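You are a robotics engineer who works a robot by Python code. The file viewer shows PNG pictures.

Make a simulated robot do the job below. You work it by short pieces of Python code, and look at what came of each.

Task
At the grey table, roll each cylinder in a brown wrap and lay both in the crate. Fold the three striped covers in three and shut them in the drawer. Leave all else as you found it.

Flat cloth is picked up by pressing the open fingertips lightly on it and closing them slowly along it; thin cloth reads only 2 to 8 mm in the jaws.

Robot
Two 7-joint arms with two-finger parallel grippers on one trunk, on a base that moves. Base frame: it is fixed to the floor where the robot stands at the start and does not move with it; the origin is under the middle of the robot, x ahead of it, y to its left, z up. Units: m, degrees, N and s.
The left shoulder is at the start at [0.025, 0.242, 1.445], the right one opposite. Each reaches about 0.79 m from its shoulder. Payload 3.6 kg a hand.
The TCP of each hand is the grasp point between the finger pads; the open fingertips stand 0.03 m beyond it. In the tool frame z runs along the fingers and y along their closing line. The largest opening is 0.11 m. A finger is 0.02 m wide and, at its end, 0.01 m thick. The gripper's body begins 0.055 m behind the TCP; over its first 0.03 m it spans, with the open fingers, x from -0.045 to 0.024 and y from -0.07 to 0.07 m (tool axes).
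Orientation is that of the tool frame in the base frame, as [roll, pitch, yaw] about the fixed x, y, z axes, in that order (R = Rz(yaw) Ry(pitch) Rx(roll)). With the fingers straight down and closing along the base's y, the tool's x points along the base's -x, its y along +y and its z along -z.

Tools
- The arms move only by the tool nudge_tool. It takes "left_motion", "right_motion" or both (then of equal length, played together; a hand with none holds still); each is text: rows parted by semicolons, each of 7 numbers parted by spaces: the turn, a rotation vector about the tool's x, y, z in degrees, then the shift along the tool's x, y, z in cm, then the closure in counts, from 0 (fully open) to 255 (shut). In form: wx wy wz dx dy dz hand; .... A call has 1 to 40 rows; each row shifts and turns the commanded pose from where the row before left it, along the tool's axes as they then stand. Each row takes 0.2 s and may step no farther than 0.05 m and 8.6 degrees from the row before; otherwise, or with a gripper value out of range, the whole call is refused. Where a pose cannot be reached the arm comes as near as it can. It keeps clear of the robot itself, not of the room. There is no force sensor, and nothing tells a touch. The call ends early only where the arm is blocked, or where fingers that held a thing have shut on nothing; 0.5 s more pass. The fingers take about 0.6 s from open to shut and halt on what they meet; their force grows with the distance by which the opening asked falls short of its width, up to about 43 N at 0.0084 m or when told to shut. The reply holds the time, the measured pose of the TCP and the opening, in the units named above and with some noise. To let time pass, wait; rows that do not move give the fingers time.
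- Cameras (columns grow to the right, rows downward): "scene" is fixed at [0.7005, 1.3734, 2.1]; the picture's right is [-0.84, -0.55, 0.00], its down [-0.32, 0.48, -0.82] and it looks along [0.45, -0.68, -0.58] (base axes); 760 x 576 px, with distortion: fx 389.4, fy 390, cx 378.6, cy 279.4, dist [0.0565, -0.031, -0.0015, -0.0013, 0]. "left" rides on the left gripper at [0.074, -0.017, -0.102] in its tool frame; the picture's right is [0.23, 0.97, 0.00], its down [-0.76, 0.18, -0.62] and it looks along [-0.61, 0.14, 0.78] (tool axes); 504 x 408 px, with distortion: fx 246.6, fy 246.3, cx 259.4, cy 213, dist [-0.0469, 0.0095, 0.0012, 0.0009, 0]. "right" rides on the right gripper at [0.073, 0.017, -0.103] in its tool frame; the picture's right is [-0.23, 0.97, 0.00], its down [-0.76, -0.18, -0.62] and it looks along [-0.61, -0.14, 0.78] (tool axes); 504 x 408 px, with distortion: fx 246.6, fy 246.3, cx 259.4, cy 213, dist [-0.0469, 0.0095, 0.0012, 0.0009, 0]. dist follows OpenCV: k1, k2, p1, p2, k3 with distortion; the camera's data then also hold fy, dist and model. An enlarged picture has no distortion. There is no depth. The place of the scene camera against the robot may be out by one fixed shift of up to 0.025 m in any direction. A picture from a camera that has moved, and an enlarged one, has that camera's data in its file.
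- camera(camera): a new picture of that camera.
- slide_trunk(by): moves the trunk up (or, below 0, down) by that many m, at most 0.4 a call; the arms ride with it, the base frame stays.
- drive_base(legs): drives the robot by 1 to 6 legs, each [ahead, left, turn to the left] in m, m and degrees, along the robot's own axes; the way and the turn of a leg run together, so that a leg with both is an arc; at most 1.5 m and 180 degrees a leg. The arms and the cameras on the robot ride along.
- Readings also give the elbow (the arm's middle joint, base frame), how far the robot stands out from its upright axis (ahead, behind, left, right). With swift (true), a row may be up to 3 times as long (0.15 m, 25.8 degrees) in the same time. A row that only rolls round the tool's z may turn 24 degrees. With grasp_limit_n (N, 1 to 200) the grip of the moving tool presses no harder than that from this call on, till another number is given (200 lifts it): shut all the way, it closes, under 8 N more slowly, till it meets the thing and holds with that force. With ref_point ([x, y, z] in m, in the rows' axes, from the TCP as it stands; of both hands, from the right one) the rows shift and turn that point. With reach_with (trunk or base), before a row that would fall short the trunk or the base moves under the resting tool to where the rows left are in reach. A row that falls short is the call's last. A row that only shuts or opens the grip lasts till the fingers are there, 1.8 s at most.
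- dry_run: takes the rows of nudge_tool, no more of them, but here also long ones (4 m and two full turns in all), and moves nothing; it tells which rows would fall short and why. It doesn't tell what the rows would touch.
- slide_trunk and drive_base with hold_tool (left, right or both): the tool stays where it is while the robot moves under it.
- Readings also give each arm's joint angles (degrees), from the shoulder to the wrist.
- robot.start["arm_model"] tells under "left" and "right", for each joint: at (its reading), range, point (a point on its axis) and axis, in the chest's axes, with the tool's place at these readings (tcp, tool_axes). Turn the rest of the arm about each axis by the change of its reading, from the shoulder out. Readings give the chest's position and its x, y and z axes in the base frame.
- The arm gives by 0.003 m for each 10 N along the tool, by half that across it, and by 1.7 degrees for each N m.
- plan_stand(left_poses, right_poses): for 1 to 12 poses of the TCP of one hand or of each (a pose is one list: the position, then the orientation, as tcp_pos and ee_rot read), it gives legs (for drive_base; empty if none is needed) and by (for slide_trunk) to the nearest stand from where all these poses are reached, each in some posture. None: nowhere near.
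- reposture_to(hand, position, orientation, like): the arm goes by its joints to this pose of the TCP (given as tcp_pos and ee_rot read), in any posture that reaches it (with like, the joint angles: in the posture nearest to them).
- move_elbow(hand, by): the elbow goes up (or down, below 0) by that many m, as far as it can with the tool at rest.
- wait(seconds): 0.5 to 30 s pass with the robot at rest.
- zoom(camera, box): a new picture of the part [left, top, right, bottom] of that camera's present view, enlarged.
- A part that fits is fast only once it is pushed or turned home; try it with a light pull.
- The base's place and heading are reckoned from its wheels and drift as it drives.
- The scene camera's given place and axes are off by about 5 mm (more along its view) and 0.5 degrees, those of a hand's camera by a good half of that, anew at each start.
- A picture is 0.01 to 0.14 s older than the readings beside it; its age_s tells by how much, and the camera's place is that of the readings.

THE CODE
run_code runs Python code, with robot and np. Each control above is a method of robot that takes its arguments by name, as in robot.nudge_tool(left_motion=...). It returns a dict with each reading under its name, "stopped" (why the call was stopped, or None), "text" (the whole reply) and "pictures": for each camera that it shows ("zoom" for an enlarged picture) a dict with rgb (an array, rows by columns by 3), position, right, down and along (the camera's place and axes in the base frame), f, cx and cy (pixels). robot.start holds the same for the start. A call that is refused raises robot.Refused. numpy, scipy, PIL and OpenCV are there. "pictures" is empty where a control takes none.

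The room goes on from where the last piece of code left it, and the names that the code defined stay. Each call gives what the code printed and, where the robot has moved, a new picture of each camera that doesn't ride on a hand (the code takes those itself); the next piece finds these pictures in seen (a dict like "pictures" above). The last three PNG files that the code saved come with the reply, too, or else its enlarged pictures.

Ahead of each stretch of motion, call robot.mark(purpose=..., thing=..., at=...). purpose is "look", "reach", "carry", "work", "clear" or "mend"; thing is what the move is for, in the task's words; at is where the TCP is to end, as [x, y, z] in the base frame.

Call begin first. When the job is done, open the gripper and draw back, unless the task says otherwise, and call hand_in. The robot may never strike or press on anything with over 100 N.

Request:
begin()

```text
The code runs in /workdir/runs/start0.
t: 0.0
left_tcp_pos: [0.284, -0.0214, 0.9438]
left_ee_rot: [179.8, 0.1, -179.7]
left_width: 0.11
left_joint angles: [10.1, -4.2, -49.2, 84.8, 42.5, -115.5, 88.2]
left_elbow: [0.0941, 0.197, 1.143]
right_tcp_pos: [0.307, -0.4157, 0.9044]
right_ee_rot: [-179.7, -0.2, -179.7]
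right_width: 0.11
right_joint angles: [4.3, 50.6, -33.7, 84.9, 69.7, -76.4, 39.5]
right_elbow: [0.0619, -0.472, 1.2357]
trunk travel left (down, up): [-0.559, 0.205]
robot x, y, heading: [-0.0013, 0.0001, 0.1]
stands out: [0.37, 0.27, 0.3, 0.55]
chest position: [0.005, -0.0003, 1.4451]
chest axes: [[0.9999, 0.0, -0.0134], [0.0, 1.0, 0.0002], [0.0134, -0.0002, 0.9999]]
at 0 s; pictures: scene
```

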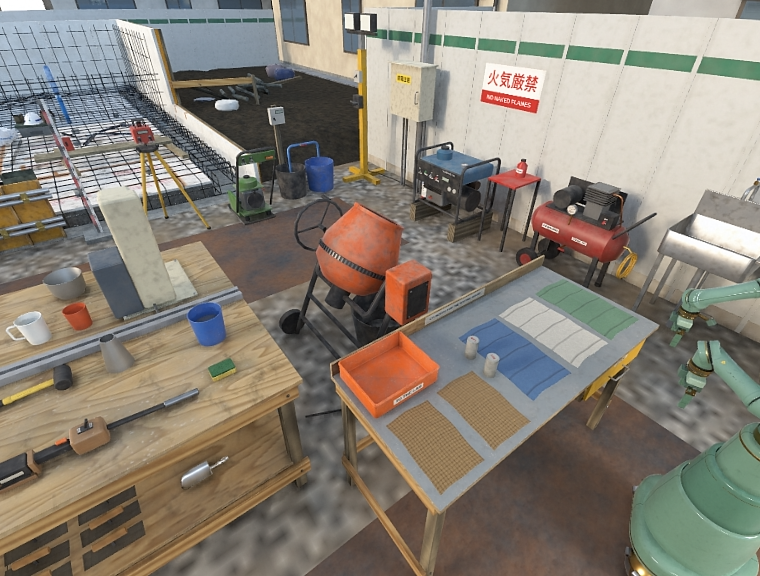

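```python
import numpy as np, cv2, json
from PIL import Image
s=robot.start
print({k:(v if k not in('pictures',) else None) for k,v in s.items()})
p=s['pictures']['scene']
print({k:v for k,v in p.items() if k!='rgb'})
z=robot.zoom(camera='scene',box=[320,240,680,530])
print({k:v for k,v in z['pictures']['zoom'].items() if k!='rgb'}, z['pictures']['zoom']['rgb'].shape)
z1=robot.zoom(camera='scene',box=[330,320,550,510])
z2=robot.zoom(camera='scene',box=[450,255,670,430])
```

```text
{'stopped': None, 'text': 't: 0.0\nleft_tcp_pos: [0.284, -0.0214, 0.9438]\nleft_ee_rot: [179.8, 0.1, -179.7]\nleft_width: 0.11\nleft_joint angles: [10.1, -4.2, -49.2, 84.8, 42.5, -115.5, 88.2]\nleft_elbow: [0.0941, 0.197, 1.143]\nright_tcp_pos: [0.307, -0.4157, 0.9044]\nright_ee_rot: [-179.7, -0.2, -179.7]\nright_width: 0.11\nright_joint angles: [4.3, 50.6, -33.7, 84.9, 69.7, -76.4, 39.5]\nright_elbow: [0.0619, -0.472, 1.2357]\ntrunk travel left (down, up): [-0.559, 0.205]\nrobot x, y, heading: [-0.0013, 0.0001, 0.1]\nstands out: [0.37, 0.27, 0.3, 0.55]\nchest position: [0.005, -0.0003, 1.4451]\nchest axes: [[0.9999, 0.0, -0.0134], [0.0, 1.0, 0.0002], [0.0134, -0.0002, 0.9999]]', 't': 0.0, 'left_tcp_pos': [0.284, -0.0214, 0.9438], 'left_ee_rot': [179.8, 0.1, -179.7], 'left_width': 0.11, 'left_joint angles': [10.1, -4.2, -49.2, 84.8, 42.5, -115.5, 88.2], 'left_elbow': [0.0941, 0.197, 1.143], 'right_tcp_pos': [0.307, -0.4157, 0.9044], 'right_ee_rot': [-179.7, -0.2, -179.7], 'right_width': 0.11, 'right_joint angles': [4.3, 50.6, -33.7, 84.9, 69.7, -76.4, 39.5], 'right_elbow': [0.0619, -0.472, 1.2357], 'trunk travel left (down, up)': [-0.559, 0.205], 'robot x, y, heading': [-0.0013, 0.0001, 0.1], 'stands out': [0.37, 0.27, 0.3, 0.55], 'chest position': [0.005, -0.0003, 1.4451], 'chest axes': [[0.9999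, 0.0, -0.0134], [0.0, 1.0, 0.0002], [0.0134, -0.0002, 0.9999]], 'pictures': None, 'arm_model': {'left': {'at': [10.12, -4.2, -49.24, 84.77, 42.52, -115.46, 88.17], 'range': [[-66.0, 170.0], [-23.0, 147.0], [-147.0, 147.0], [2.0, 144.0], [-164.0, 164.0], [-164.0, 164.0], [-172.0, 172.0]], 'point': [[0.0197, 0.174, 0.0002], [0.0197, 0.242, 0.0002], [0.0361, 0.2351, -0.0917], [0.0929, 0.1971, -0.3012], [0.1558, 0.127, -0.3228], [0.2824, -0.0216, -0.3073], [0.2832, -0.0214, -0.3623]], 'axis': [[0.0, -1.0, 0.0002], [0.9844, 0.0, 0.1759], [-0.1754, 0.0734, 0.9818], [-0.7541, -0.6511, -0.0861], [-0.6463, 0.759, -0.0793], [-0.873, -0.0335, 0.4866], [-0.0155, -0.0038, 0.9999]], 'slides': [False, False, False, False, False, False, False], 'tcp': [0.2853, -0.0209, -0.4973], 'tool_axes': [[-0.9999, -0.0046, -0.0155], [-0.0047, 1.0, 0.0037], [0.0155, 0.0038, -0.9999]]}, 'right': {'at': [4.26, 50.59, -33.68, 84.9, 69.75, -76.35, 39.46], 'range': [[-66.0, 170.0], [-23.0, 147.0], [-147.0, 147.0], [2.0, 144.0], [-164.0, 164.0], [-164.0, 164.0], [-172.0, 172.0]], 'point': [[0.0197, -0.1734, 0.0003], [0.0197, -0.2414, 0.0003], [0.0241, -0.3137, -0.0589], [0.0595, -0.4722, -0.2078], [0.1382, -0.4696, -0.264], [0.3071, -0.4144, -0.3463], [0.3076, -0.4147, -0.4013]], 'axis': [[0.0, -1.0, 0.0002], [-0.9972, 0.0, -0.0745], [0.0473, -0.7727, -0.633], [0.5051, -0.5282, 0.6826], [0.8626, 0.2819, -0.4201], [0.5589, -0.668, -0.4913], [0.0098, -0.0051, -0.9999]], 'slides': [False, False, False, False, False, False, False], 'tcp': [0.309, -0.4154, -0.5363], 'tool_axes': [[-0.9999, -0.0055, -0.0098], [-0.0054, 1.0, -0.0052], [0.0098, -0.0051, -0.9999]]}}}
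{'position': array([0.7005, 1.3734, 2.1   ]), 'right': array([-0.8353, -0.5497,  0.    ]), 'down': array([-0.3178,  0.4829, -0.816 ]), 'along': array([ 0.4486, -0.6816, -0.5781]), 'f': 389.4, 'cx': 378.6, 'cy': 279.4, 'fy': 390.0, 'dist': array([ 0.0565, -0.031 , -0.0015, -0.0013,  0.    ]), 'model': 'radial', 'age_s': 0.047}
{'position': array([0.7005, 1.3734, 2.1   ]), 'right': array([-0.8353, -0.5497,  0.    ]), 'down': array([-0.3178,  0.4829, -0.816 ]), 'along': array([ 0.4486, -0.6816, -0.5781]), 'f': 783.9, 'cx': 141.2, 'cy': 78.9, 'age_s': 0.047} (575, 760, 3)
at 0 s; pictures: 002_zoom.png, 003_zoom.png, 004_zoom.png
```

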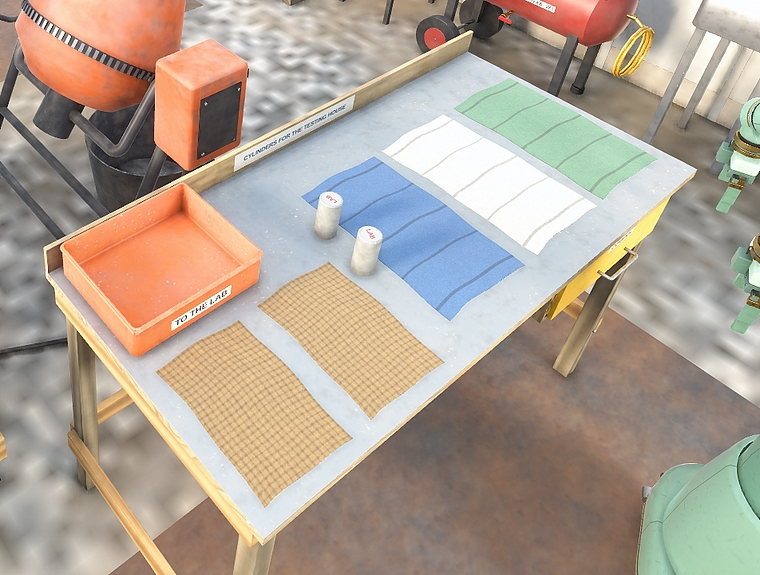

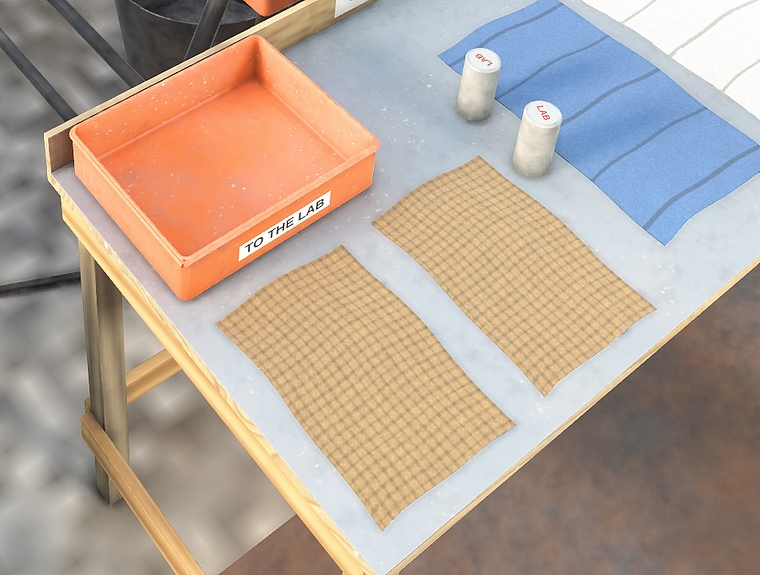

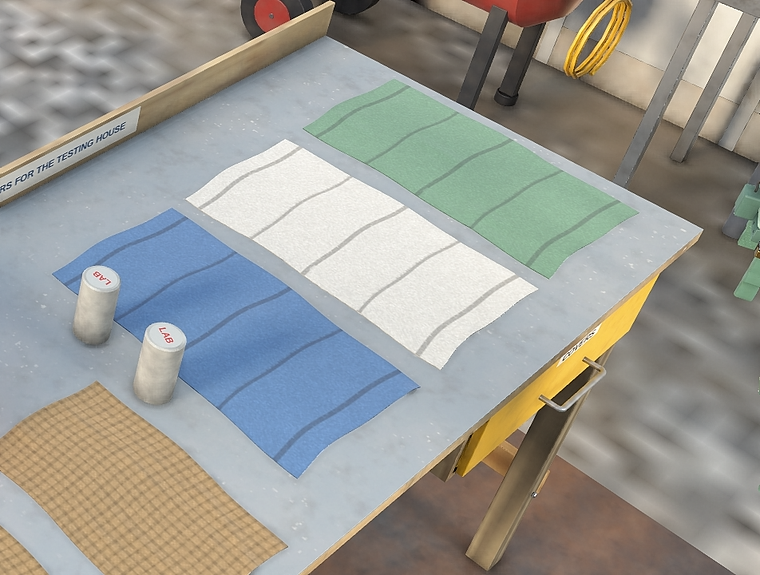

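```python
from scipy.spatial.transform import Rotation as Rot
Z0=z['pictures']['zoom'];Z1=z1['pictures']['zoom'];Z2=z2['pictures']['zoom']
def ray(p,u,v):
    fx=p['f'];fy=p.get('fy',fx)
    if p.get('dist') is not None and 'dist' in p:
        K=np.array([[fx,0,p['cx']],[0,fy,p['cy']],[0,0,1]])
        x,y=cv2.undistortPointsIter(np.array([[[u,v]]],float),K,np.array(p['dist'],float),None,None,(3,100,1e-9))[0,0]
    else: x=(u-p['cx'])/fx;y=(v-p['cy'])/fy
    d=x*np.array(p['right'])+y*np.array(p['down'])+np.array(p['along'])
    return np.array(p['position'],float),d/np.linalg.norm(d)
def onz(p,u,v,z):
    o,d=ray(p,u,v);return o+d*(z-o[2])/d[2]
def onplane(p,u,v,ax,val):
    o,d=ray(p,u,v);return o+d*(val-o[ax])/d[ax]
def proj(p,X):
    X=np.atleast_2d(np.array(X,float))-np.array(p['position'])
    R=np.array([p['right'],p['down'],p['along']])
    c=X@R.T
    fx=p['f'];fy=p.get('fy',fx)
    K=np.array([[fx,0,p['cx']],[0,fy,p['cy']],[0,0,1]])
    uv,_=cv2.projectPoints(c,np.zeros(3),np.zeros(3),K,np.array(p.get('dist',np.zeros(5)),float))
    return uv[:,0]
def tri(*obs):
    A=np.zeros((3,3));b=np.zeros(3);rs=[]
    for p,u,v in obs:
        o,d=ray(p,u,v);M=np.eye(3)-np.outer(d,d);A+=M;b+=M@o;rs.append((o,M))
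    X=np.linalg.solve(A,b)
    return X,[round(float(np.linalg.norm(M@(X-o))),4) for o,M in rs]
def save(p,name,scale=1):
    im=Image.fromarray(np.asarray(p['rgb']).astype(np.uint8))
    if scale!=1: im=im.resize((int(im.width*scale),int(im.height*scale)),Image.LANCZOS)
    im.save(name)
def cam(c):
    r=robot.camera(camera=c);return r['pictures'][c]
def zoom(c,box):
    return robot.zoom(camera=c,box=box)['pictures']['zoom']
np.set_printoptions(precision=4,suppress=True)
L0=cam('left');R0=cam('right')
save(L0,'l.png',2);save(R0,'r.png',2)
for q in(L0,R0):print({k:v for k,v in q.items() if k!='rgb'})
```

```text
{'position': array([ 0.2106, -0.0391,  1.0449]), 'right': array([-0.2315,  0.9729,  0.0033]), 'down': array([0.7592, 0.1786, 0.6259]), 'along': array([ 0.6083,  0.1474, -0.7799]), 'f': 246.6, 'cx': 259.4, 'cy': 213.0, 'fy': 246.3, 'dist': array([-0.0469,  0.0095,  0.0012,  0.0009,  0.    ]), 'model': 'radial', 'age_s': 0.038}
{'position': array([ 0.2345, -0.3991,  1.0066]), 'right': array([ 0.2221,  0.975 , -0.0055]), 'down': array([ 0.7644, -0.1707,  0.6218]), 'along': array([ 0.6054, -0.1423, -0.7831]), 'f': 246.6, 'cx': 259.4, 'cy': 213.0, 'fy': 246.3, 'dist': array([-0.0469,  0.0095,  0.0012,  0.0009,  0.    ]), 'model': 'radial', 'age_s': 0.045}
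at 0 s; pictures: l.png, r.png
```

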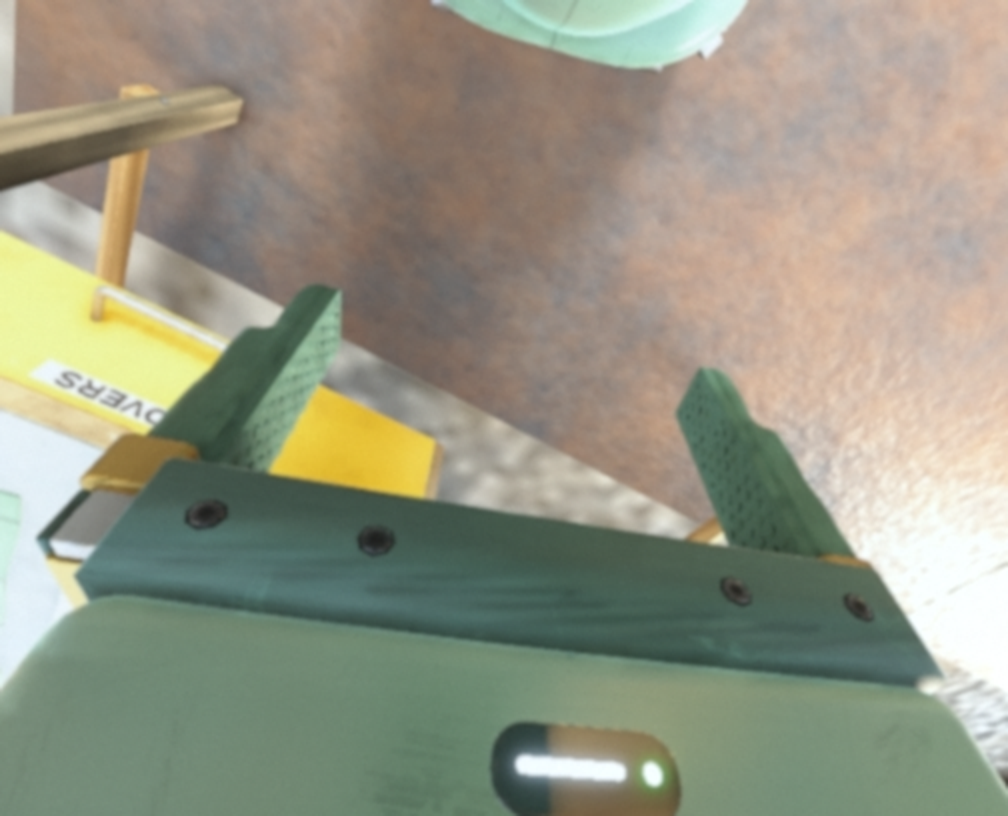

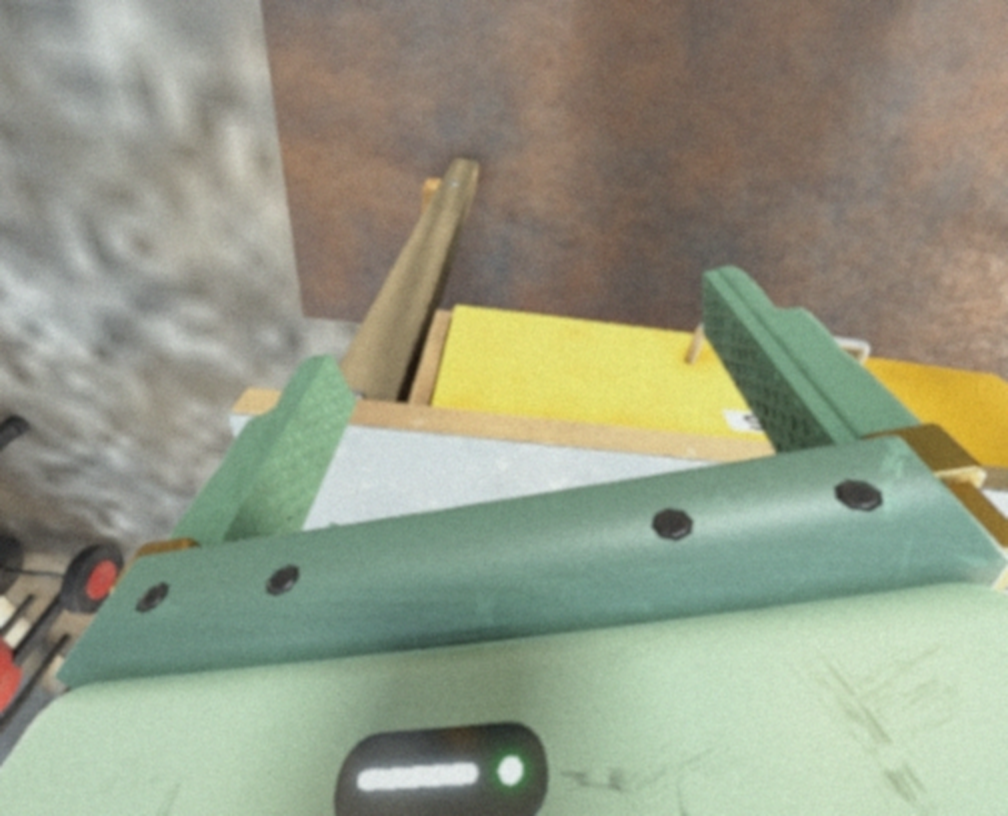

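```python
ZR=zoom('right',[90,110,290,250]);ZL=zoom('left',[0,90,240,280]);ZD=zoom('scene',[570,300,670,410])
for q in(ZR,ZL,ZD):print({k:v for k,v in q.items() if k!='rgb'},q['rgb'].shape)
print(tri((Z2,703,230),(R0,116,207.5)))
```

```text
{'position': array([ 0.2345, -0.3991,  1.0066]), 'right': array([ 0.2221,  0.975 , -0.0055]), 'down': array([ 0.7644, -0.1707,  0.6218]), 'along': array([ 0.6054, -0.1423, -0.7831]), 'f': 604.2, 'cx': 428.4, 'cy': 288.3, 'age_s': 0.045} (408, 504, 3)
{'position': array([ 0.2106, -0.0391,  1.0449]), 'right': array([-0.2315,  0.9729,  0.0033]), 'down': array([0.7592, 0.1786, 0.6259]), 'along': array([ 0.6083,  0.1474, -0.7799]), 'f': 487.9, 'cx': 542.3, 'cy': 263.9, 'age_s': 0.038} (408, 504, 3)
{'position': array([0.7005, 1.3734, 2.1   ]), 'right': array([-0.8353, -0.5497,  0.    ]), 'down': array([-0.3178,  0.4829, -0.816 ]), 'along': array([ 0.4486, -0.6816, -0.5781]), 'f': 2066.3, 'cx': -880.5, 'cy': -108.9, 'age_s': 0.047} (575, 760, 3)
(array([ 0.3522, -0.5835,  0.8026]), [0.0006, 0.0006])
at 0 s; pictures: 007_zoom.png, 008_zoom.png, 009_zoom.png
```

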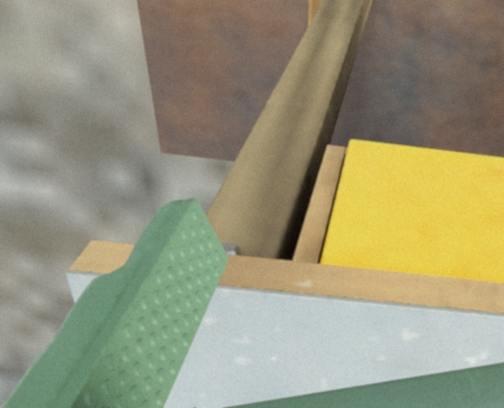

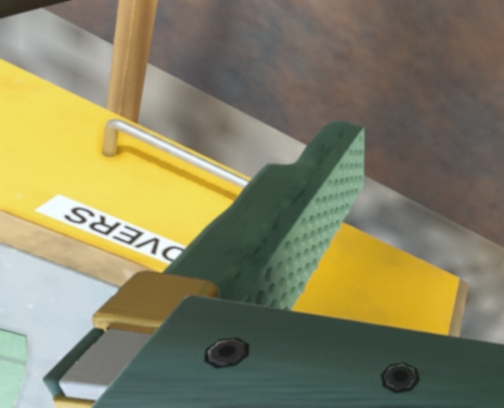

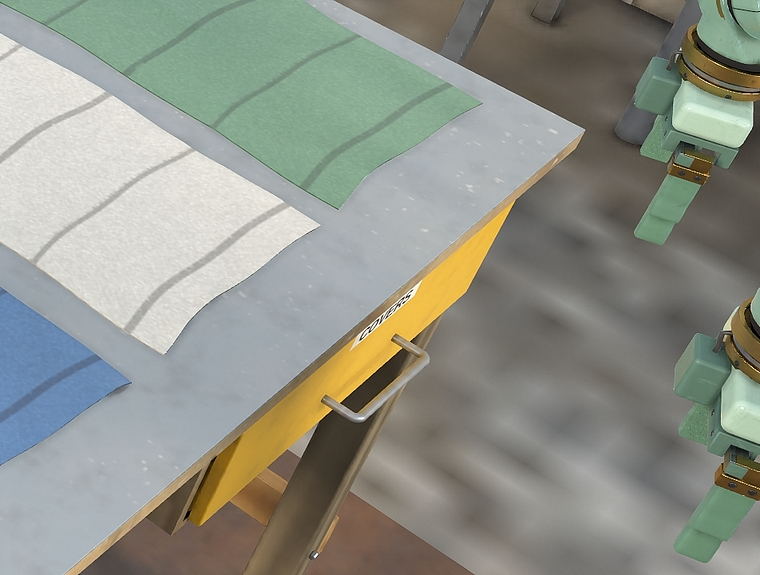

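```python
print('corner',tri((ZD,584,130),(ZR,68,273)))
print('drawer bottom right',tri((ZD,467,292),(ZR,350,139)))
print('drawer bottom left',tri((ZD,201,525),(ZL,459,278)))
print('handle root right',tri((ZD,395,338),(ZL,109,153),(R0,346,181)))
print('handle bend right',tri((ZD,427,358),(ZL,113,124)))
print('handle bend left',tri((ZD,358,418),(R0,432.5,172.5)))
print('label corner R bottom',tri((ZD,413,303),(ZL,57,196)))
print('green near-right?',tri((ZD,339,209),(ZL,27,335)))
def pose(r,h):
    return np.array(r[h+'_tcp_pos']),Rot.from_euler('xyz',r[h+'_ee_rot'],degrees=True)
for h in('left','right'):
    P,R=pose(s,h)
    for sy in(1,-1):
        pts=[P+R.apply([sx*0.01,sy*yy,0.03]) for sx in(1,-1) for yy in (0.055,0.065)]
        print(h,sy,proj(ZD,pts).round(1).tolist())
ZF=zoom('scene',[660,300,740,420]);
```

```text
corner (array([ 0.3523, -0.586 ,  0.8013]), [0.001, 0.001])
drawer bottom right (array([ 0.3867, -0.4881,  0.6483]), [0.004, 0.004])
drawer bottom left (array([ 0.5495, -0.0477,  0.6628]), [0.003, 0.003])
handle root right (array([ 0.4465, -0.3206,  0.7013]), [0.004, 0.0021, 0.0054])
handle bend right (array([ 0.4223, -0.3101,  0.7036]), [0.0013, 0.0013])
handle bend left (array([ 0.4586, -0.2004,  0.702 ]), [0.0065, 0.0065])
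label corner R bottom (array([ 0.451 , -0.3153,  0.7571]), [0.0024, 0.0024])
green near-right? (array([ 0.5305, -0.3236,  0.8164]), [0.0016, 0.0016])
left 1 [[724.1, 561.3], [723.9, 571.6], [689.6, 547.8], [689.2, 558.1]]
left -1 [[726.0, 453.3], [726.2, 444.0], [693.3, 441.2], [693.6, 432.0]]
right 1 [[679.5, 243.0], [679.2, 250.3], [651.3, 233.7], [650.8, 240.9]]
right -1 [[683.5, 166.0], [683.9, 159.3], [656.4, 157.4], [656.8, 150.8]]
at 0 s; pictures: 010_zoom.png
```

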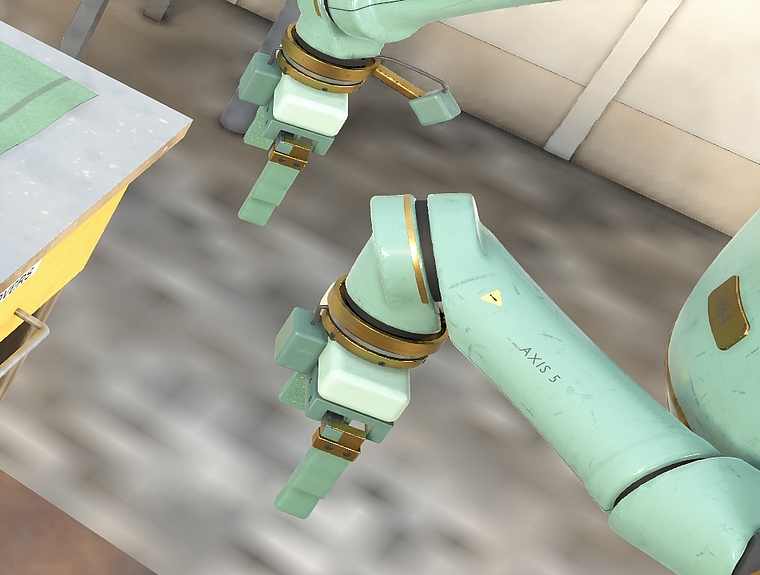

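```python
dS=np.array(Z0['right'])*0.016+np.array(Z0['down'])*0.006
def sh(p,d=None):
    q=dict(p);q['position']=np.array(p['position'])+(dS if d is None else d);return q
print(dS)
print('corner',tri((sh(ZD),584,130),(ZR,68,273)))
print('drawer bottom right',tri((sh(ZD),467,292),(ZR,350,139)))
print('drawer bottom left',tri((sh(ZD),201,525),(ZL,459,278)))
print('handle root right',tri((sh(ZD),395,338),(ZL,109,153),(R0,346,181)),tri((ZL,109,153),(R0,346,181)))
print('handle bend right',tri((sh(ZD),427,358),(ZL,113,124)))
print('handle bend left',tri((sh(ZD),358,418),(R0,432.5,172.5)))
print('green near-right?',tri((sh(ZD),339,209),(ZL,27,335)))
H=0.80
pts={'tab':(Z0,[(697,170),(262,541),(48,272),(468,51)]),
'wrapA':(Z1,[(383,530),(515,425),(342,245),(216,323)]),
'wrapB':(Z1,[(545,396),(657,309),(479,155),(372,222)]),
'blue':(Z2,[(297,478),(420,386),(174,208),(52,274)]),
'white':(Z2,[(443,369),(538,289),(286,139),(186,201)]),
'green':(Z2,[(551,278),(639,212),(396,79),(303,128)]),
'cylbase':(Z1,[(532,165),(473,110)]),
'crate':(Z1,[(186,301),(372,186)])}
for k,(p,l) in pts.items():
    X=np.array([onz(sh(p),u,v,H) for u,v in l]);print(k,X[:,:2].round(3).tolist(),np.linalg.norm(X-np.roll(X,-1,0),axis=1).round(3))
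```

```text
[-0.0153 -0.0059 -0.0049]
corner (array([ 0.3425, -0.5705,  0.814 ]), [0.0022, 0.0022])
drawer bottom right (array([ 0.378 , -0.483 ,  0.6564]), [0.0016, 0.0016])
drawer bottom left (array([ 0.5378, -0.0451,  0.6712]), [0.001, 0.001])
handle root right (array([ 0.4392, -0.318 ,  0.7067]), [0.0037, 0.006, 0.0037]) (array([ 0.4449, -0.3193,  0.7007]), [0.0036, 0.0036])
handle bend right (array([ 0.4114, -0.2956,  0.7185]), [0.001, 0.001])
handle bend left (array([ 0.4496, -0.2015,  0.7055]), [0.0005, 0.0005])
green near-right? (array([ 0.517 , -0.3114,  0.8257]), [0.0012, 0.0012])
tab [[0.338, -0.586], [0.847, 0.779], [1.466, 0.541], [0.949, -0.821]] [1.457 0.663 1.457 0.655]
wrapA [[0.866, 0.729], [0.792, 0.541], [1.071, 0.429], [1.146, 0.616]] [0.202 0.3   0.202 0.302]
wrapB [[0.776, 0.488], [0.7, 0.3], [0.98, 0.187], [1.054, 0.374]] [0.203 0.302 0.201 0.301]
blue [[0.719, 0.198], [0.625, -0.036], [1.015, -0.201], [1.111, 0.034]] [0.252 0.423 0.254 0.425]
white [[0.606, -0.084], [0.524, -0.316], [0.921, -0.467], [1.005, -0.227]] [0.246 0.425 0.255 0.424]
green [[0.512, -0.35], [0.422, -0.58], [0.81, -0.744], [0.906, -0.513]] [0.248 0.421 0.25  0.426]
cylbase [[0.912, 0.163], [1.021, 0.111]] [0.121 0.121]
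crate [[1.194, 0.611], [1.082, 0.32]] [0.312 0.312]
at 0 s; pictures: none, as the robot has not moved
```

```python
ZB=zoom('scene',[560,330,760,576])
ZC=zoom('scene',[440,320,520,390])
ZK=zoom('scene',[330,325,450,425])
TH=np.radians(-20.5)
U=np.array([np.cos(TH),np.sin(TH),0]);V=np.array([-np.sin(TH),np.cos(TH),0]);O=np.array([0.340,-0.582,0])
def W(u,v,z): return O+u*U+v*V+np.array([0,0,z])
def T(X): X=np.array(X)-O;return np.stack([X@U,X@V,X[...,2]],-1)
def down(u,v,z,yaw=0): return [*map(float,W(u,v,z)),180,0,180-20.5+yaw]
for name,l,r in [('cover',[down(0.09,0.84,0.84),down(0.49,0.84,0.84)],[down(0.09,0.64,0.84),down(0.49,0.64,0.84)]),
  ('wrap',[down(0.04,1.06,0.84),down(0.33,1.06,0.87),down(0.48,1.2,0.86)],[down(0.4,0.9,0.9)])]:
    try:
        a=robot.plan_stand(left_poses=l,right_poses=r);print(name,a['text'])
    except robot.Refused as e: print(e)
```

```text
cover legs: None
by: None
wrap legs: None
by: None
at 0 s; pictures: scene, 011_zoom.png, 012_zoom.png, 013_zoom.png
```

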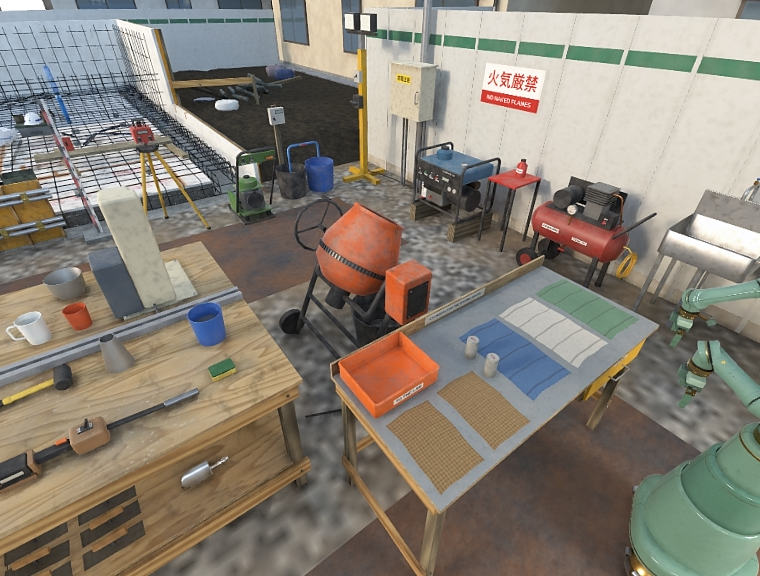

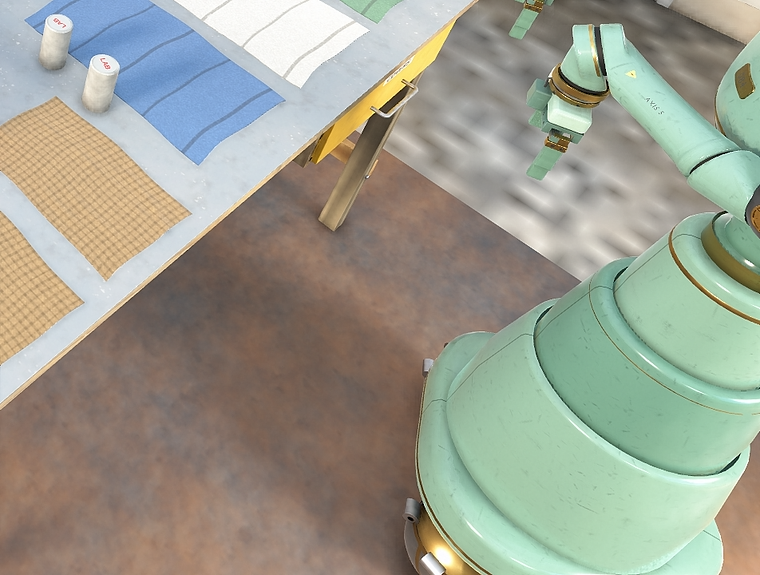

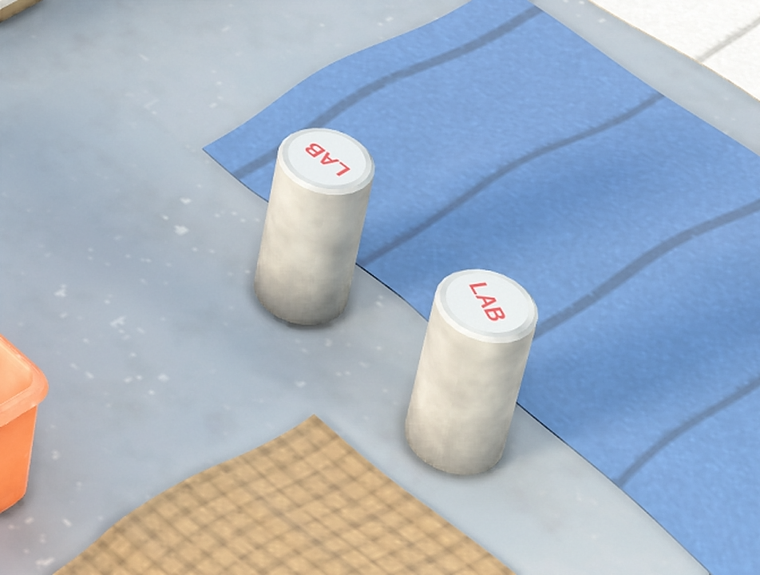

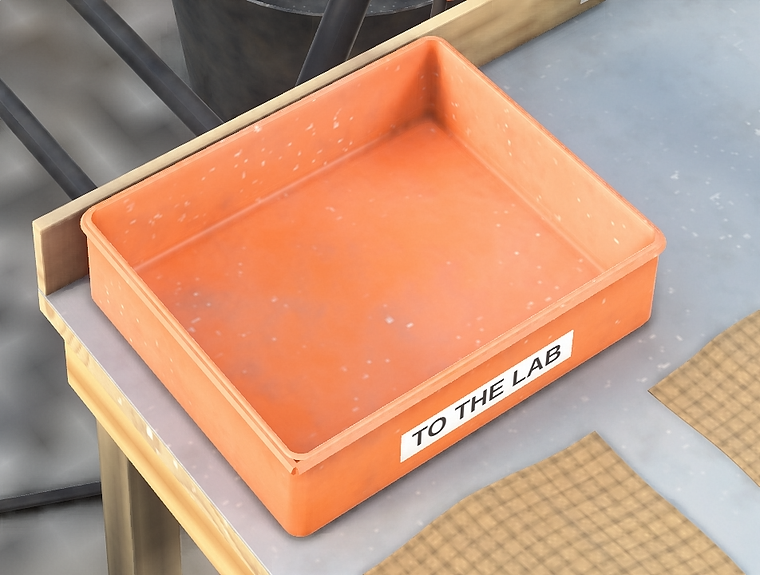

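```python
for name,kw in [('a',dict(left_poses=[down(0.09,0.6,0.84)])),('b',dict(left_poses=[down(0.3,0.6,0.84)])),('c',dict(left_poses=[down(0.49,0.6,0.84)])),
 ('d',dict(left_poses=[down(0.09,0.56,0.84),down(0.49,0.56,0.84)])),('e',dict(left_poses=[down(0.09,1.06,0.84)])),('f',dict(left_poses=[down(0.49,0.55,0.84)],right_poses=[down(0.49,0.33,0.84)]))]:
    try:
        a=robot.plan_stand(**kw);print(name,a['text'].replace('\n',' | '))
    except robot.Refused as e: print(e)
AM=s['arm_model']
for h in AM:
    print(h,np.array(AM[h]['point']),np.linalg.norm(np.diff(np.array(AM[h]['point']+[AM[h]['tcp']]),axis=0),axis=1))
# cylinders
for b,t in [((304,290),(326,160)),((457,436),(486,304))]:
    B=onz(sh(ZC),*b,0.805);o,d=ray(sh(ZC),*t)
    tt=((B-o)[:2]@d[:2])/(d[:2]@d[:2]);print(T(B),T(o+tt*d),np.linalg.norm(o+tt*d-o)*98/ZC['f'],ZC['f'])
print([T(onz(sh(ZK),u,v,0.805)) for u,v in[(299,538),(656,318),(90,298)]])
B=onz(sh(ZK),299,538,0.805);o,d=ray(sh(ZK),296,462);tt=((B-o)[:2]@d[:2])/(d[:2]@d[:2]);print(T(o+tt*d))
print([T(onz(sh(ZK),u,v,0.89)) for u,v in[(296,470),(668,238),(434,33),(78,216)]])
```

```text
a legs: [[0.15, -0.075, 0.0]] | by: -0.3
b legs: [[0.3, -0.225, 0.0]] | by: -0.3
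c legs: [[0.3, -0.15, 0.0], [0.0, 0.0, -60.0]] | by: -0.3
d legs: [[0.3, -0.225, 0.0], [0.0, 0.0, -90.0]] | by: -0.3
e legs: [[0.225, 0.0, 0.0]] | by: -0.4
f legs: None | by: None
left [[ 0.0197  0.174   0.0002]
 [ 0.0197  0.242   0.0002]
 [ 0.0361  0.2351 -0.0917]
 [ 0.0929  0.1971 -0.3012]
 [ 0.1558  0.127  -0.3228]
 [ 0.2824 -0.0216 -0.3073]
 [ 0.2832 -0.0214 -0.3623]] [0.068  0.0936 0.2204 0.0966 0.1958 0.055  0.135 ]
right [[ 0.0197 -0.1734  0.0003]
 [ 0.0197 -0.2414  0.0003]
 [ 0.0241 -0.3137 -0.0589]
 [ 0.0595 -0.4722 -0.2078]
 [ 0.1382 -0.4696 -0.264 ]
 [ 0.3071 -0.4144 -0.3463]
 [ 0.3076 -0.4147 -0.4013]] [0.068  0.0935 0.2203 0.0967 0.1958 0.055  0.135 ]
[0.3929 0.8864 0.805 ] [0.3942 0.8873 0.902 ] 0.05384642331367489 3211.7
[0.2746 0.899  0.805 ] [0.2757 0.8997 0.9022] 0.05216934085830534 3211.7
[array([0.3796, 1.4194, 0.805 ]), array([0.3759, 1.103 , 0.805 ]), array([0.6337, 1.4243, 0.805 ])]
[0.3805 1.4207 0.8844]
[array([0.3722, 1.4266, 0.89  ]), array([0.3749, 1.1026, 0.89  ]), array([0.6362, 1.104 , 0.89  ]), array([0.6371, 1.4266, 0.89  ])]
at 0 s; pictures: scene
```

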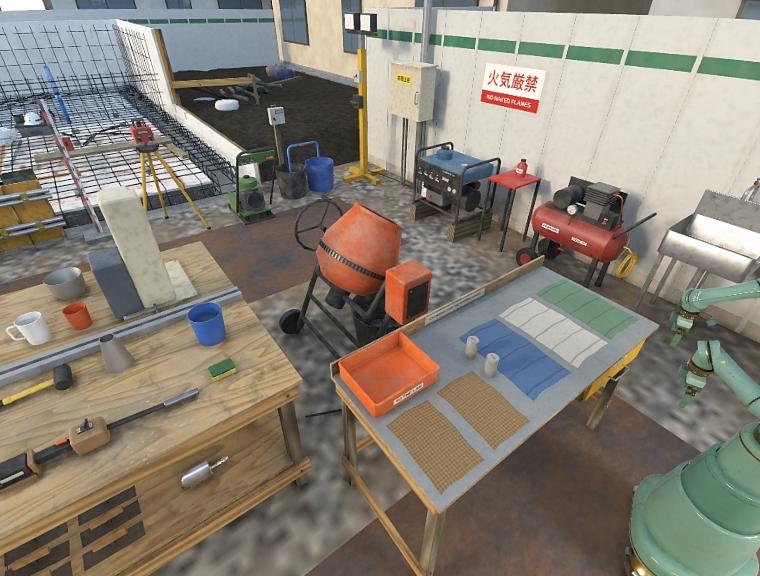

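```python
im=np.asarray(ZB['rgb']).copy()
a=np.linspace(0,2*np.pi,100)
for zz,rr,c in[(0.2,0.27,(255,0,0)),(0.3,0.24,(255,0,0)),(0.55,0.2,(0,0,255)),(0.75,0.15,(255,0,255)),(0.9,0.12,(255,255,0)),(1.0,0.08,(0,0,0))]:
    P=proj(sh(ZB),np.c_[rr*np.cos(a),rr*np.sin(a),0*a+zz]);cv2.polylines(im,[P.round().astype(np.int32)],True,c,1)
Image.fromarray(im).save('b.png')
```

```text
at 0 s; pictures: b.png
```

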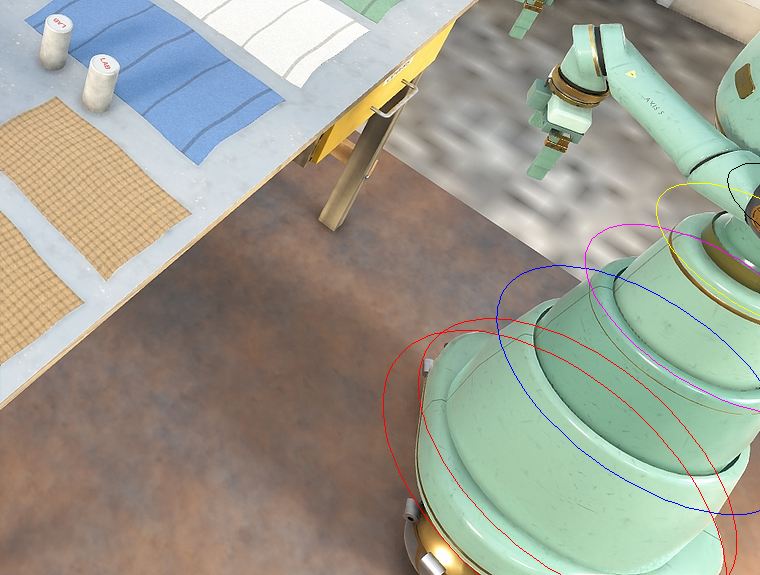

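```python
print('right leg foot',T(onz(sh(ZB),336,231,0)),T(onz(sh(ZB),318,219,0)))
print('left leg edge',[T(onplane(sh(Z0),u,v,2,zz)) for u,v,zz in[(250,545,0.76)]])
for u,v,zz in[(410,510,0.1),(432,565,0.1),(428,367,0.1),(415,450,0.17),(455,340,0.2),(405,540,0.05)]: print(onz(sh(ZB),u,v,zz))
from scipy.optimize import least_squares
def fk(h,q,full=False):
    m=AM[h];P=np.array(m['point']+[m['tcp']]);A=np.array(m['axis']);A=A/np.linalg.norm(A,axis=1)[:,None]
    R=np.eye(3);t=np.zeros(3);out=[];ax=[]
    for i in range(7):
        pi=R@P[i]+t;ai=R@A[i];out.append(pi);ax.append(ai)
        a=np.radians(q[i]-m['at'][i]);K=np.array([[0,-ai[2],ai[1]],[ai[2],0,-ai[0]],[-ai[1],ai[0],0]])
        Ri=np.eye(3)+np.sin(a)*K+(1-np.cos(a))*K@K
        R=Ri@R;t=Ri@(t-pi)+pi
    p=R@P[7]+t;Rt=R@np.array(m['tool_axes']).T
    return (p,Rt,np.array(out),np.array(ax)) if full else (p,Rt)
def ik(h,p,R,q0,iters=60,elb=None):
    rg=np.radians(np.array(AM[h]['range']));q=np.radians(np.array(q0,float));mid=rg.mean(1);hw=(rg[:,1]-rg[:,0])/2
    for it in range(iters):
        pp,RR,pts,ax=fk(h,np.degrees(q),True)
        e=np.r_[p-pp,0.3*Rot.from_matrix(R@RR.T).as_rotvec()]
        J=np.r_[np.cross(ax,pp-pts).T,0.3*ax.T]
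        Ji=J.T@np.linalg.inv(J@J.T+1e-4*np.eye(6))
        g=-((q-mid)/hw)**5*0.1 if it<iters-8 else 0*q
        dq=Ji@e+(np.eye(7)-Ji@J)@g
        n=np.abs(dq).max()
        if n>0.3:dq*=0.3/n
        q=np.clip(q+dq,rg[:,0],rg[:,1])
    pp,RR,pts,ax=fk(h,np.degrees(q),True)
    return np.degrees(q),np.linalg.norm(p-pp),np.degrees(np.linalg.norm(Rot.from_matrix(R@RR.T).as_rotvec())),pts[3]
def ori(zd,xd):
    zd=np.array(zd,float);zd/=np.linalg.norm(zd);xd=np.array(xd,float);xd-=zd*(xd@zd);xd/=np.linalg.norm(xd)
    return np.c_[xd,np.cross(zd,xd),zd]
def test(h,stand,P,R,q0=None):
    p=np.array(P)-np.array([stand[0]+0.005,stand[1],stand[2]])
    q,e,er,el=ik(h,p,R,AM[h]['at'] if q0 is None else q0)
    print(h,np.round(P,3),q.round(0),round(e,4),round(er,1),'elbow',(el+[stand[0],stand[1],stand[2]]).round(2));return q
st=(-0.23,1.19,1.2)
sd=lambda a:np.sin(np.radians(a));cd=lambda a:np.cos(np.radians(a))
for vv in(1.06,1.316):
  for uu in(0.04,0.22):
    test('left',st,[uu,vv+0.075,0.84],ori([0,-sd(15),-cd(15)],[0,1,0]))
    test('right',st,[uu,vv-0.075,0.84],ori([0,sd(15),-cd(15)],[0,-1,0]))
```

```text
right leg foot [0.0183 0.0814 0.    ] [0.0652 0.0858 0.    ]
left leg edge [array([0.0167, 1.4565, 0.76  ])]
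[0.1742 0.1487 0.1   ]
[0.1294 0.2256 0.1   ]
[ 0.1753 -0.1752  0.1   ]
[0.1966 0.072  0.17  ]
[ 0.1597 -0.1922  0.2   ]
[0.1631 0.1799 0.05  ]
left [0.04  1.135 0.84 ] [  41.   12.  -77.  110.   80. -109.   32.] 0.0 0.0 elbow [0.   1.47 0.97]
right [0.04  0.985 0.84 ] [ 21.  58. -51. 131.  86. -94.  -2.] 0.0 0.0 elbow [-0.13  0.7   1.03]
left [0.22  1.135 0.84 ] [ 52.   2. -65.  71.  85. -99.  -2.] 0.0 0.0 elbow [0.04 1.42 1.02]
right [0.22  0.985 0.84 ] [  43.   39.  -54.   91.   98. -100.  -20.] 0.0 0.0 elbow [-0.02  0.77  1.03]
left [0.04  1.391 0.84 ] [ 17.  55. -46. 131.  87. -99.  -1.] 0.0 0.0 elbow [-0.13  1.67  1.02]
right [0.04  1.241 0.84 ] [  43.   13.  -79.  111.   81. -107.   32.] 0.0 0.0 elbow [0.   0.91 0.98]
left [0.22  1.391 0.84 ] [  40.   36.  -48.   92.   97. -105.  -18.] 0.0 0.0 elbow [-0.03  1.6   1.01]
right [0.22  1.241 0.84 ] [ 53.   3. -67.  72.  86. -98.  -2.] 0.0 0.0 elbow [0.05 0.96 1.02]
at 0 s; pictures: none, as the robot has not moved
```

```python
robot.mark(purpose='reach',thing='first cylinder',at=[float(x) for x in W(0.26,0.9,0.865)])
last=robot.slide_trunk(by=-0.255,hold_tool='both');print(last['text'])
ZB2=zoom('scene',[560,300,760,576])
```

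```text
t: 0.6
left_tcp_pos: [0.2842, -0.0217, 0.9435]
left_ee_rot: [179.8, 0.1, -179.7]
left_width: 0.11
left_joint angles: [10.2, -4.2, -49.3, 84.6, 42.5, -115.4, 88.1]
left_elbow: [0.0941, 0.197, 1.143]
left hand out of reach, approached as far as the arm can: row 1
right_tcp_pos: [0.307, -0.4162, 0.9041]
right_ee_rot: [-179.7, -0.3, -179.7]
right_width: 0.11
right_joint angles: [4.3, 50.6, -33.7, 84.8, 69.8, -76.3, 39.3]
right_elbow: [0.0619, -0.472, 1.2357]
trunk travel left (down, up): [-0.556, 0.207]
robot x, y, heading: [-0.0013, 0.0001, 0.1]
stands out: [0.37, 0.27, 0.3, 0.55]
chest position: [0.005, -0.0003, 1.4451]
chest axes: [[0.9999, 0.0, -0.0134], [0.0, 1.0, 0.0002], [0.0134, -0.0002, 0.9999]]
at 1 s; pictures: scene, 025_zoom.png
```

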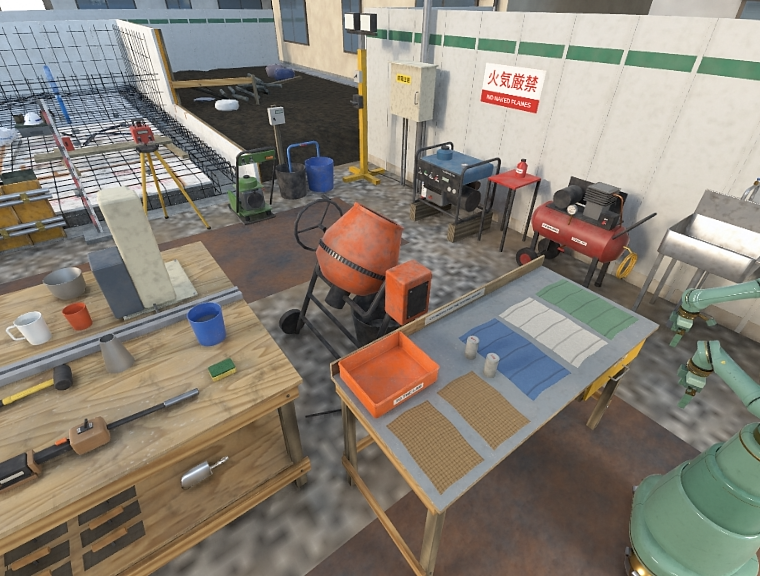

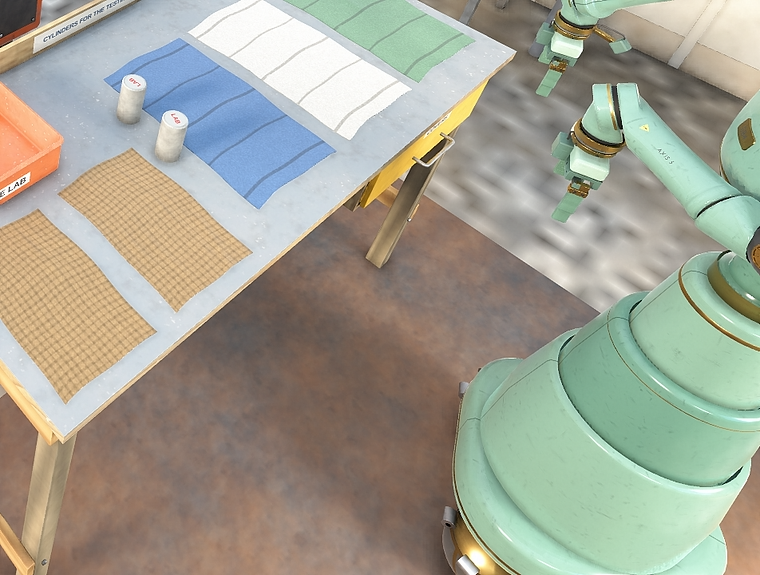

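```python
from scipy.spatial.transform import Slerp, RotationSpline
from scipy.interpolate import PchipInterpolator
def RT(): return np.c_[U,V,[0,0,1]]
def cur(h,r=None):
    r=r or last
    P,R=pose(r,h);return T(P),RT().T@R.as_matrix()
def g2c(w): return int(round(np.clip(255*(1-w/0.11),0,255)))
GR={'left':0.11,'right':0.11}
def dense(start,wps,K=400):
    # start (p,R,w); wps list of (p,R,w) in table frame; smooth through them
    L=[start]+list(wps)
    P=np.array([l[0] for l in L],float);Rs=Rot.from_matrix(np.array([l[1] for l in L]));G=np.array([l[2] for l in L],float)
    return P,Rs,G
def plan(paths,step=0.03,rstep=7.0,n=None,linear=False,ease=True,starts=None):
    # paths: {hand:[(p,R,w),...]} equal numbers of waypoints
    D={}
    for h,w in paths.items():
        st=starts[h] if starts and h in starts else (*cur(h),GR[h])
        w=[(np.array(a[0],float),a[1],a[2]) for a in w]
        D[h]=dense(st,w)
    seg=None
    for h,(P,Rs,G) in D.items():
        c=np.maximum(np.linalg.norm(np.diff(P,axis=0),axis=1)/step,np.degrees((Rs[:-1].inv()*Rs[1:]).magnitude())/rstep)
        seg=c if seg is None else np.maximum(seg,c)
    seg=np.maximum(seg,0.2);t=np.r_[0,np.cumsum(seg)]
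    F={}
    for h,(P,Rs,G) in D.items():
        if linear or len(t)==2:
            fp=lambda x,P=P:np.stack([np.interp(x,t,P[:,i]) for i in range(3)],-1)
        else: fp=PchipInterpolator(t,P)
        F[h]=(fp,Slerp(t,Rs),lambda x,G=G:np.interp(x,t,G))
    x=np.linspace(0,t[-1],600);c=np.zeros(599)
    for h,(fp,fr,fg) in F.items():
        R=fr(x);c=np.maximum(c,np.maximum(np.linalg.norm(np.diff(fp(x),axis=0),axis=1)/step,np.degrees((R[:-1].inv()*R[1:]).magnitude())/rstep))
    c=np.r_[0,np.cumsum(c+1e-6)]
    N=n or max(1,int(np.ceil(c[-1]))+(2 if ease and c[-1]>2 else 0))
    wts=np.ones(N)
    if ease and N>=5: wts[[0,-1]]=0.35;wts[[1,-2]]=0.7
    xs=np.interp(np.r_[0,np.cumsum(wts)]/wts.sum()*c[-1],c,x)
    return {h:[(fp(a),fr(a).as_matrix(),float(fg(a))) for a in xs] for h,(fp,fr,fg) in F.items()}
def rows(tr):
    out=[]
    for a,b in zip(tr[:-1],tr[1:]):
        w=np.degrees(Rot.from_matrix(a[1].T@b[1]).as_rotvec());d=a[1].T@(b[0]-a[0])*100
        out.append(' '.join('%.3f'%x for x in[*w,*d])+' %d'%g2c(b[2]))
    return out
def chestT(r=None):
    r=r or last
    return T(np.array(r['chest position'])),RT().T@np.array(r['chest axes']).T
def sim(tr,h,chest=None,q=None,every=4):
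    cp,cR=chest or chestT();q=last[h+'_joint angles'] if q is None else q;worst=0
    for i,(p,R,w) in enumerate(tr):
        q,e,er,el=ik(h,cR.T@(p-cp),cR.T@R,q,iters=16);worst=max(worst,e)
        if every and(i%every==0 or i==len(tr)-1):print(' ',h,i,p.round(3),q.round(0),round(e,4),round(er,1),'elb',(cp+cR@el).round(2))
    return q,worst
def dry(TR):
    r=robot.dry_run(**{h+'_motion':';'.join(rows(t)) for h,t in TR.items()});print('DRY',r['text']);return r
def show(r=None):
    r=r or last
    for h in('left','right'):
        p,R=cur(h,r);print(h,p.round(4),'z',R[:,2].round(3),'x',R[:,0].round(3),'w',r[h+'_width'],'q',r[h+'_joint angles'],'elb',T(np.array(r[h+'_elbow'])).round(3))
    ex=[l for l in r['text'].split('\n') if not l.startswith(('left_','right_','t:','trunk travel','robot x','stands out','chest '))]
    print('t',r['t'],'stopped',r['stopped'],ex,'chest',chestT(r)[0].round(3))
def run(TR,quiet=False,**kw):
    global last
    RW={h:rows(t) for h,t in TR.items()};N=len(next(iter(RW.values())))
    for i in range(0,N,40):
        last=robot.nudge_tool(**{h+'_motion':';'.join(r[i:i+40]) for h,r in RW.items()},**kw)
        if last['stopped']:break
    for h,t in TR.items():
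        GR[h]=t[-1][2];p,R=cur(h)
        if not quiet:print(h,'err mm',((p-t[-1][0])*1000).round(1),'deg',np.degrees(Rot.from_matrix(R@t[-1][1].T).as_rotvec()).round(1))
    if not quiet:show()
    return last
def mark(purpose,thing,p): robot.mark(purpose=purpose,thing=thing,at=[round(float(x),3) for x in W(*p)])
def B2T(p,R): return T(np.array(p,float)),RT().T@R
# ready poses in the robot's present axes
RL=ori([0,-sd(10),-cd(10)],[0,1,0]);RRg=ori([sd(55),0,-cd(55)],[1,0,1])
pl,rl=B2T([0.30,0.06,1.02],RL)
pm,rm=B2T([0.32,-0.36,0.95],ori([sd(25),0,-cd(25)],[0,-1,0]))
pr,rr=B2T([0.34,-0.29,0.99],RRg)
p0,r0=cur('left')
TR=plan({'left':[((p0+pl)/2,Slerp([0,1],Rot.from_matrix([r0,rl]))(0.5).as_matrix(),0.08),(pl,rl,0.05)],'right':[(pm,rm,0.095),(pr,rr,0.085)]},rstep=8)
print(len(TR['left']))
for h in TR:sim(TR[h],h)
dry(TR)
```

```text
27
  left 0 [-0.248  0.505  0.944] [  12.   -3.  -51.   84.   44. -115.   90.] 0.0 0.0 elb [-0.5   0.65  1.14]
  left 4 [-0.25   0.516  0.953] [  17.    4.  -59.   89.   53. -114.   86.] 0.0 0.0 elb [-0.48  0.69  1.15]
  left 8 [-0.253  0.53   0.966] [  24.   10.  -67.   94.   60. -111.   76.] 0.0 0.0 elb [-0.47  0.74  1.16]
  left 12 [-0.255  0.543  0.979] [  30.   16.  -73.   99.   65. -106.   64.] 0.0 0.0 elb [-0.46  0.77  1.18]
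  left 16 [-0.257  0.557  0.992] [  34.   21.  -77.  103.   69. -102.   51.] 0.0 0.0 elb [-0.45  0.8   1.2 ]
  left 20 [-0.259  0.57   1.004] [ 38.  25. -79. 106.  72. -99.  36.] 0.0 0.0 elb [-0.45  0.82  1.21]
  left 24 [-0.262  0.584  1.017] [ 41.  28. -80. 109.  75. -96.  20.] 0.0 0.0 elb [-0.45  0.84  1.23]
  left 26 [-0.262  0.587  1.02 ] [ 41.  29. -80. 110.  76. -95.  16.] 0.0 0.0 elb [-0.45  0.85  1.23]
  right 0 [-0.089  0.144  0.904] [  5.  51. -34.  85.  70. -76.  39.] 0.0 0.0 elb [-0.3   0.01  1.24]
  right 4 [-0.091  0.157  0.916] [  4.  54. -38.  93.  60. -72.  27.] 0.0 0.0 elb [-0.3  -0.01  1.25]
  right 8 [-0.094  0.176  0.932] [  3.  58. -44. 101.  47. -64.   9.] 0.0 0.0 elb [-0.3  -0.02  1.26]
  right 12 [-0.096  0.196  0.947] [  4.  62. -50. 106.  35. -54. -12.] 0.0 0.0 elb [-0.3  -0.03  1.28]
  right 16 [-0.098  0.218  0.961] [  5.  61. -55. 111.  18. -59. -25.] 0.0 0.0 elb [-0.3  -0.03  1.28]
  right 20 [-0.1    0.241  0.974] [  6.  59. -61. 113.   1. -64. -39.] 0.0 0.0 elb [-0.3  -0.02  1.27]
  right 24 [-0.102  0.267  0.987] [  9.  59. -68. 112. -16. -63. -56.] 0.0 0.0 elb [-0.29 -0.02  1.26]
  right 26 [-0.102  0.274  0.99 ] [  9.  59. -70. 112. -20. -61. -61.] 0.0 0.0 elb [-0.29 -0.02  1.26]
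DRY every row is in reach
at 1 s; pictures: scene
```

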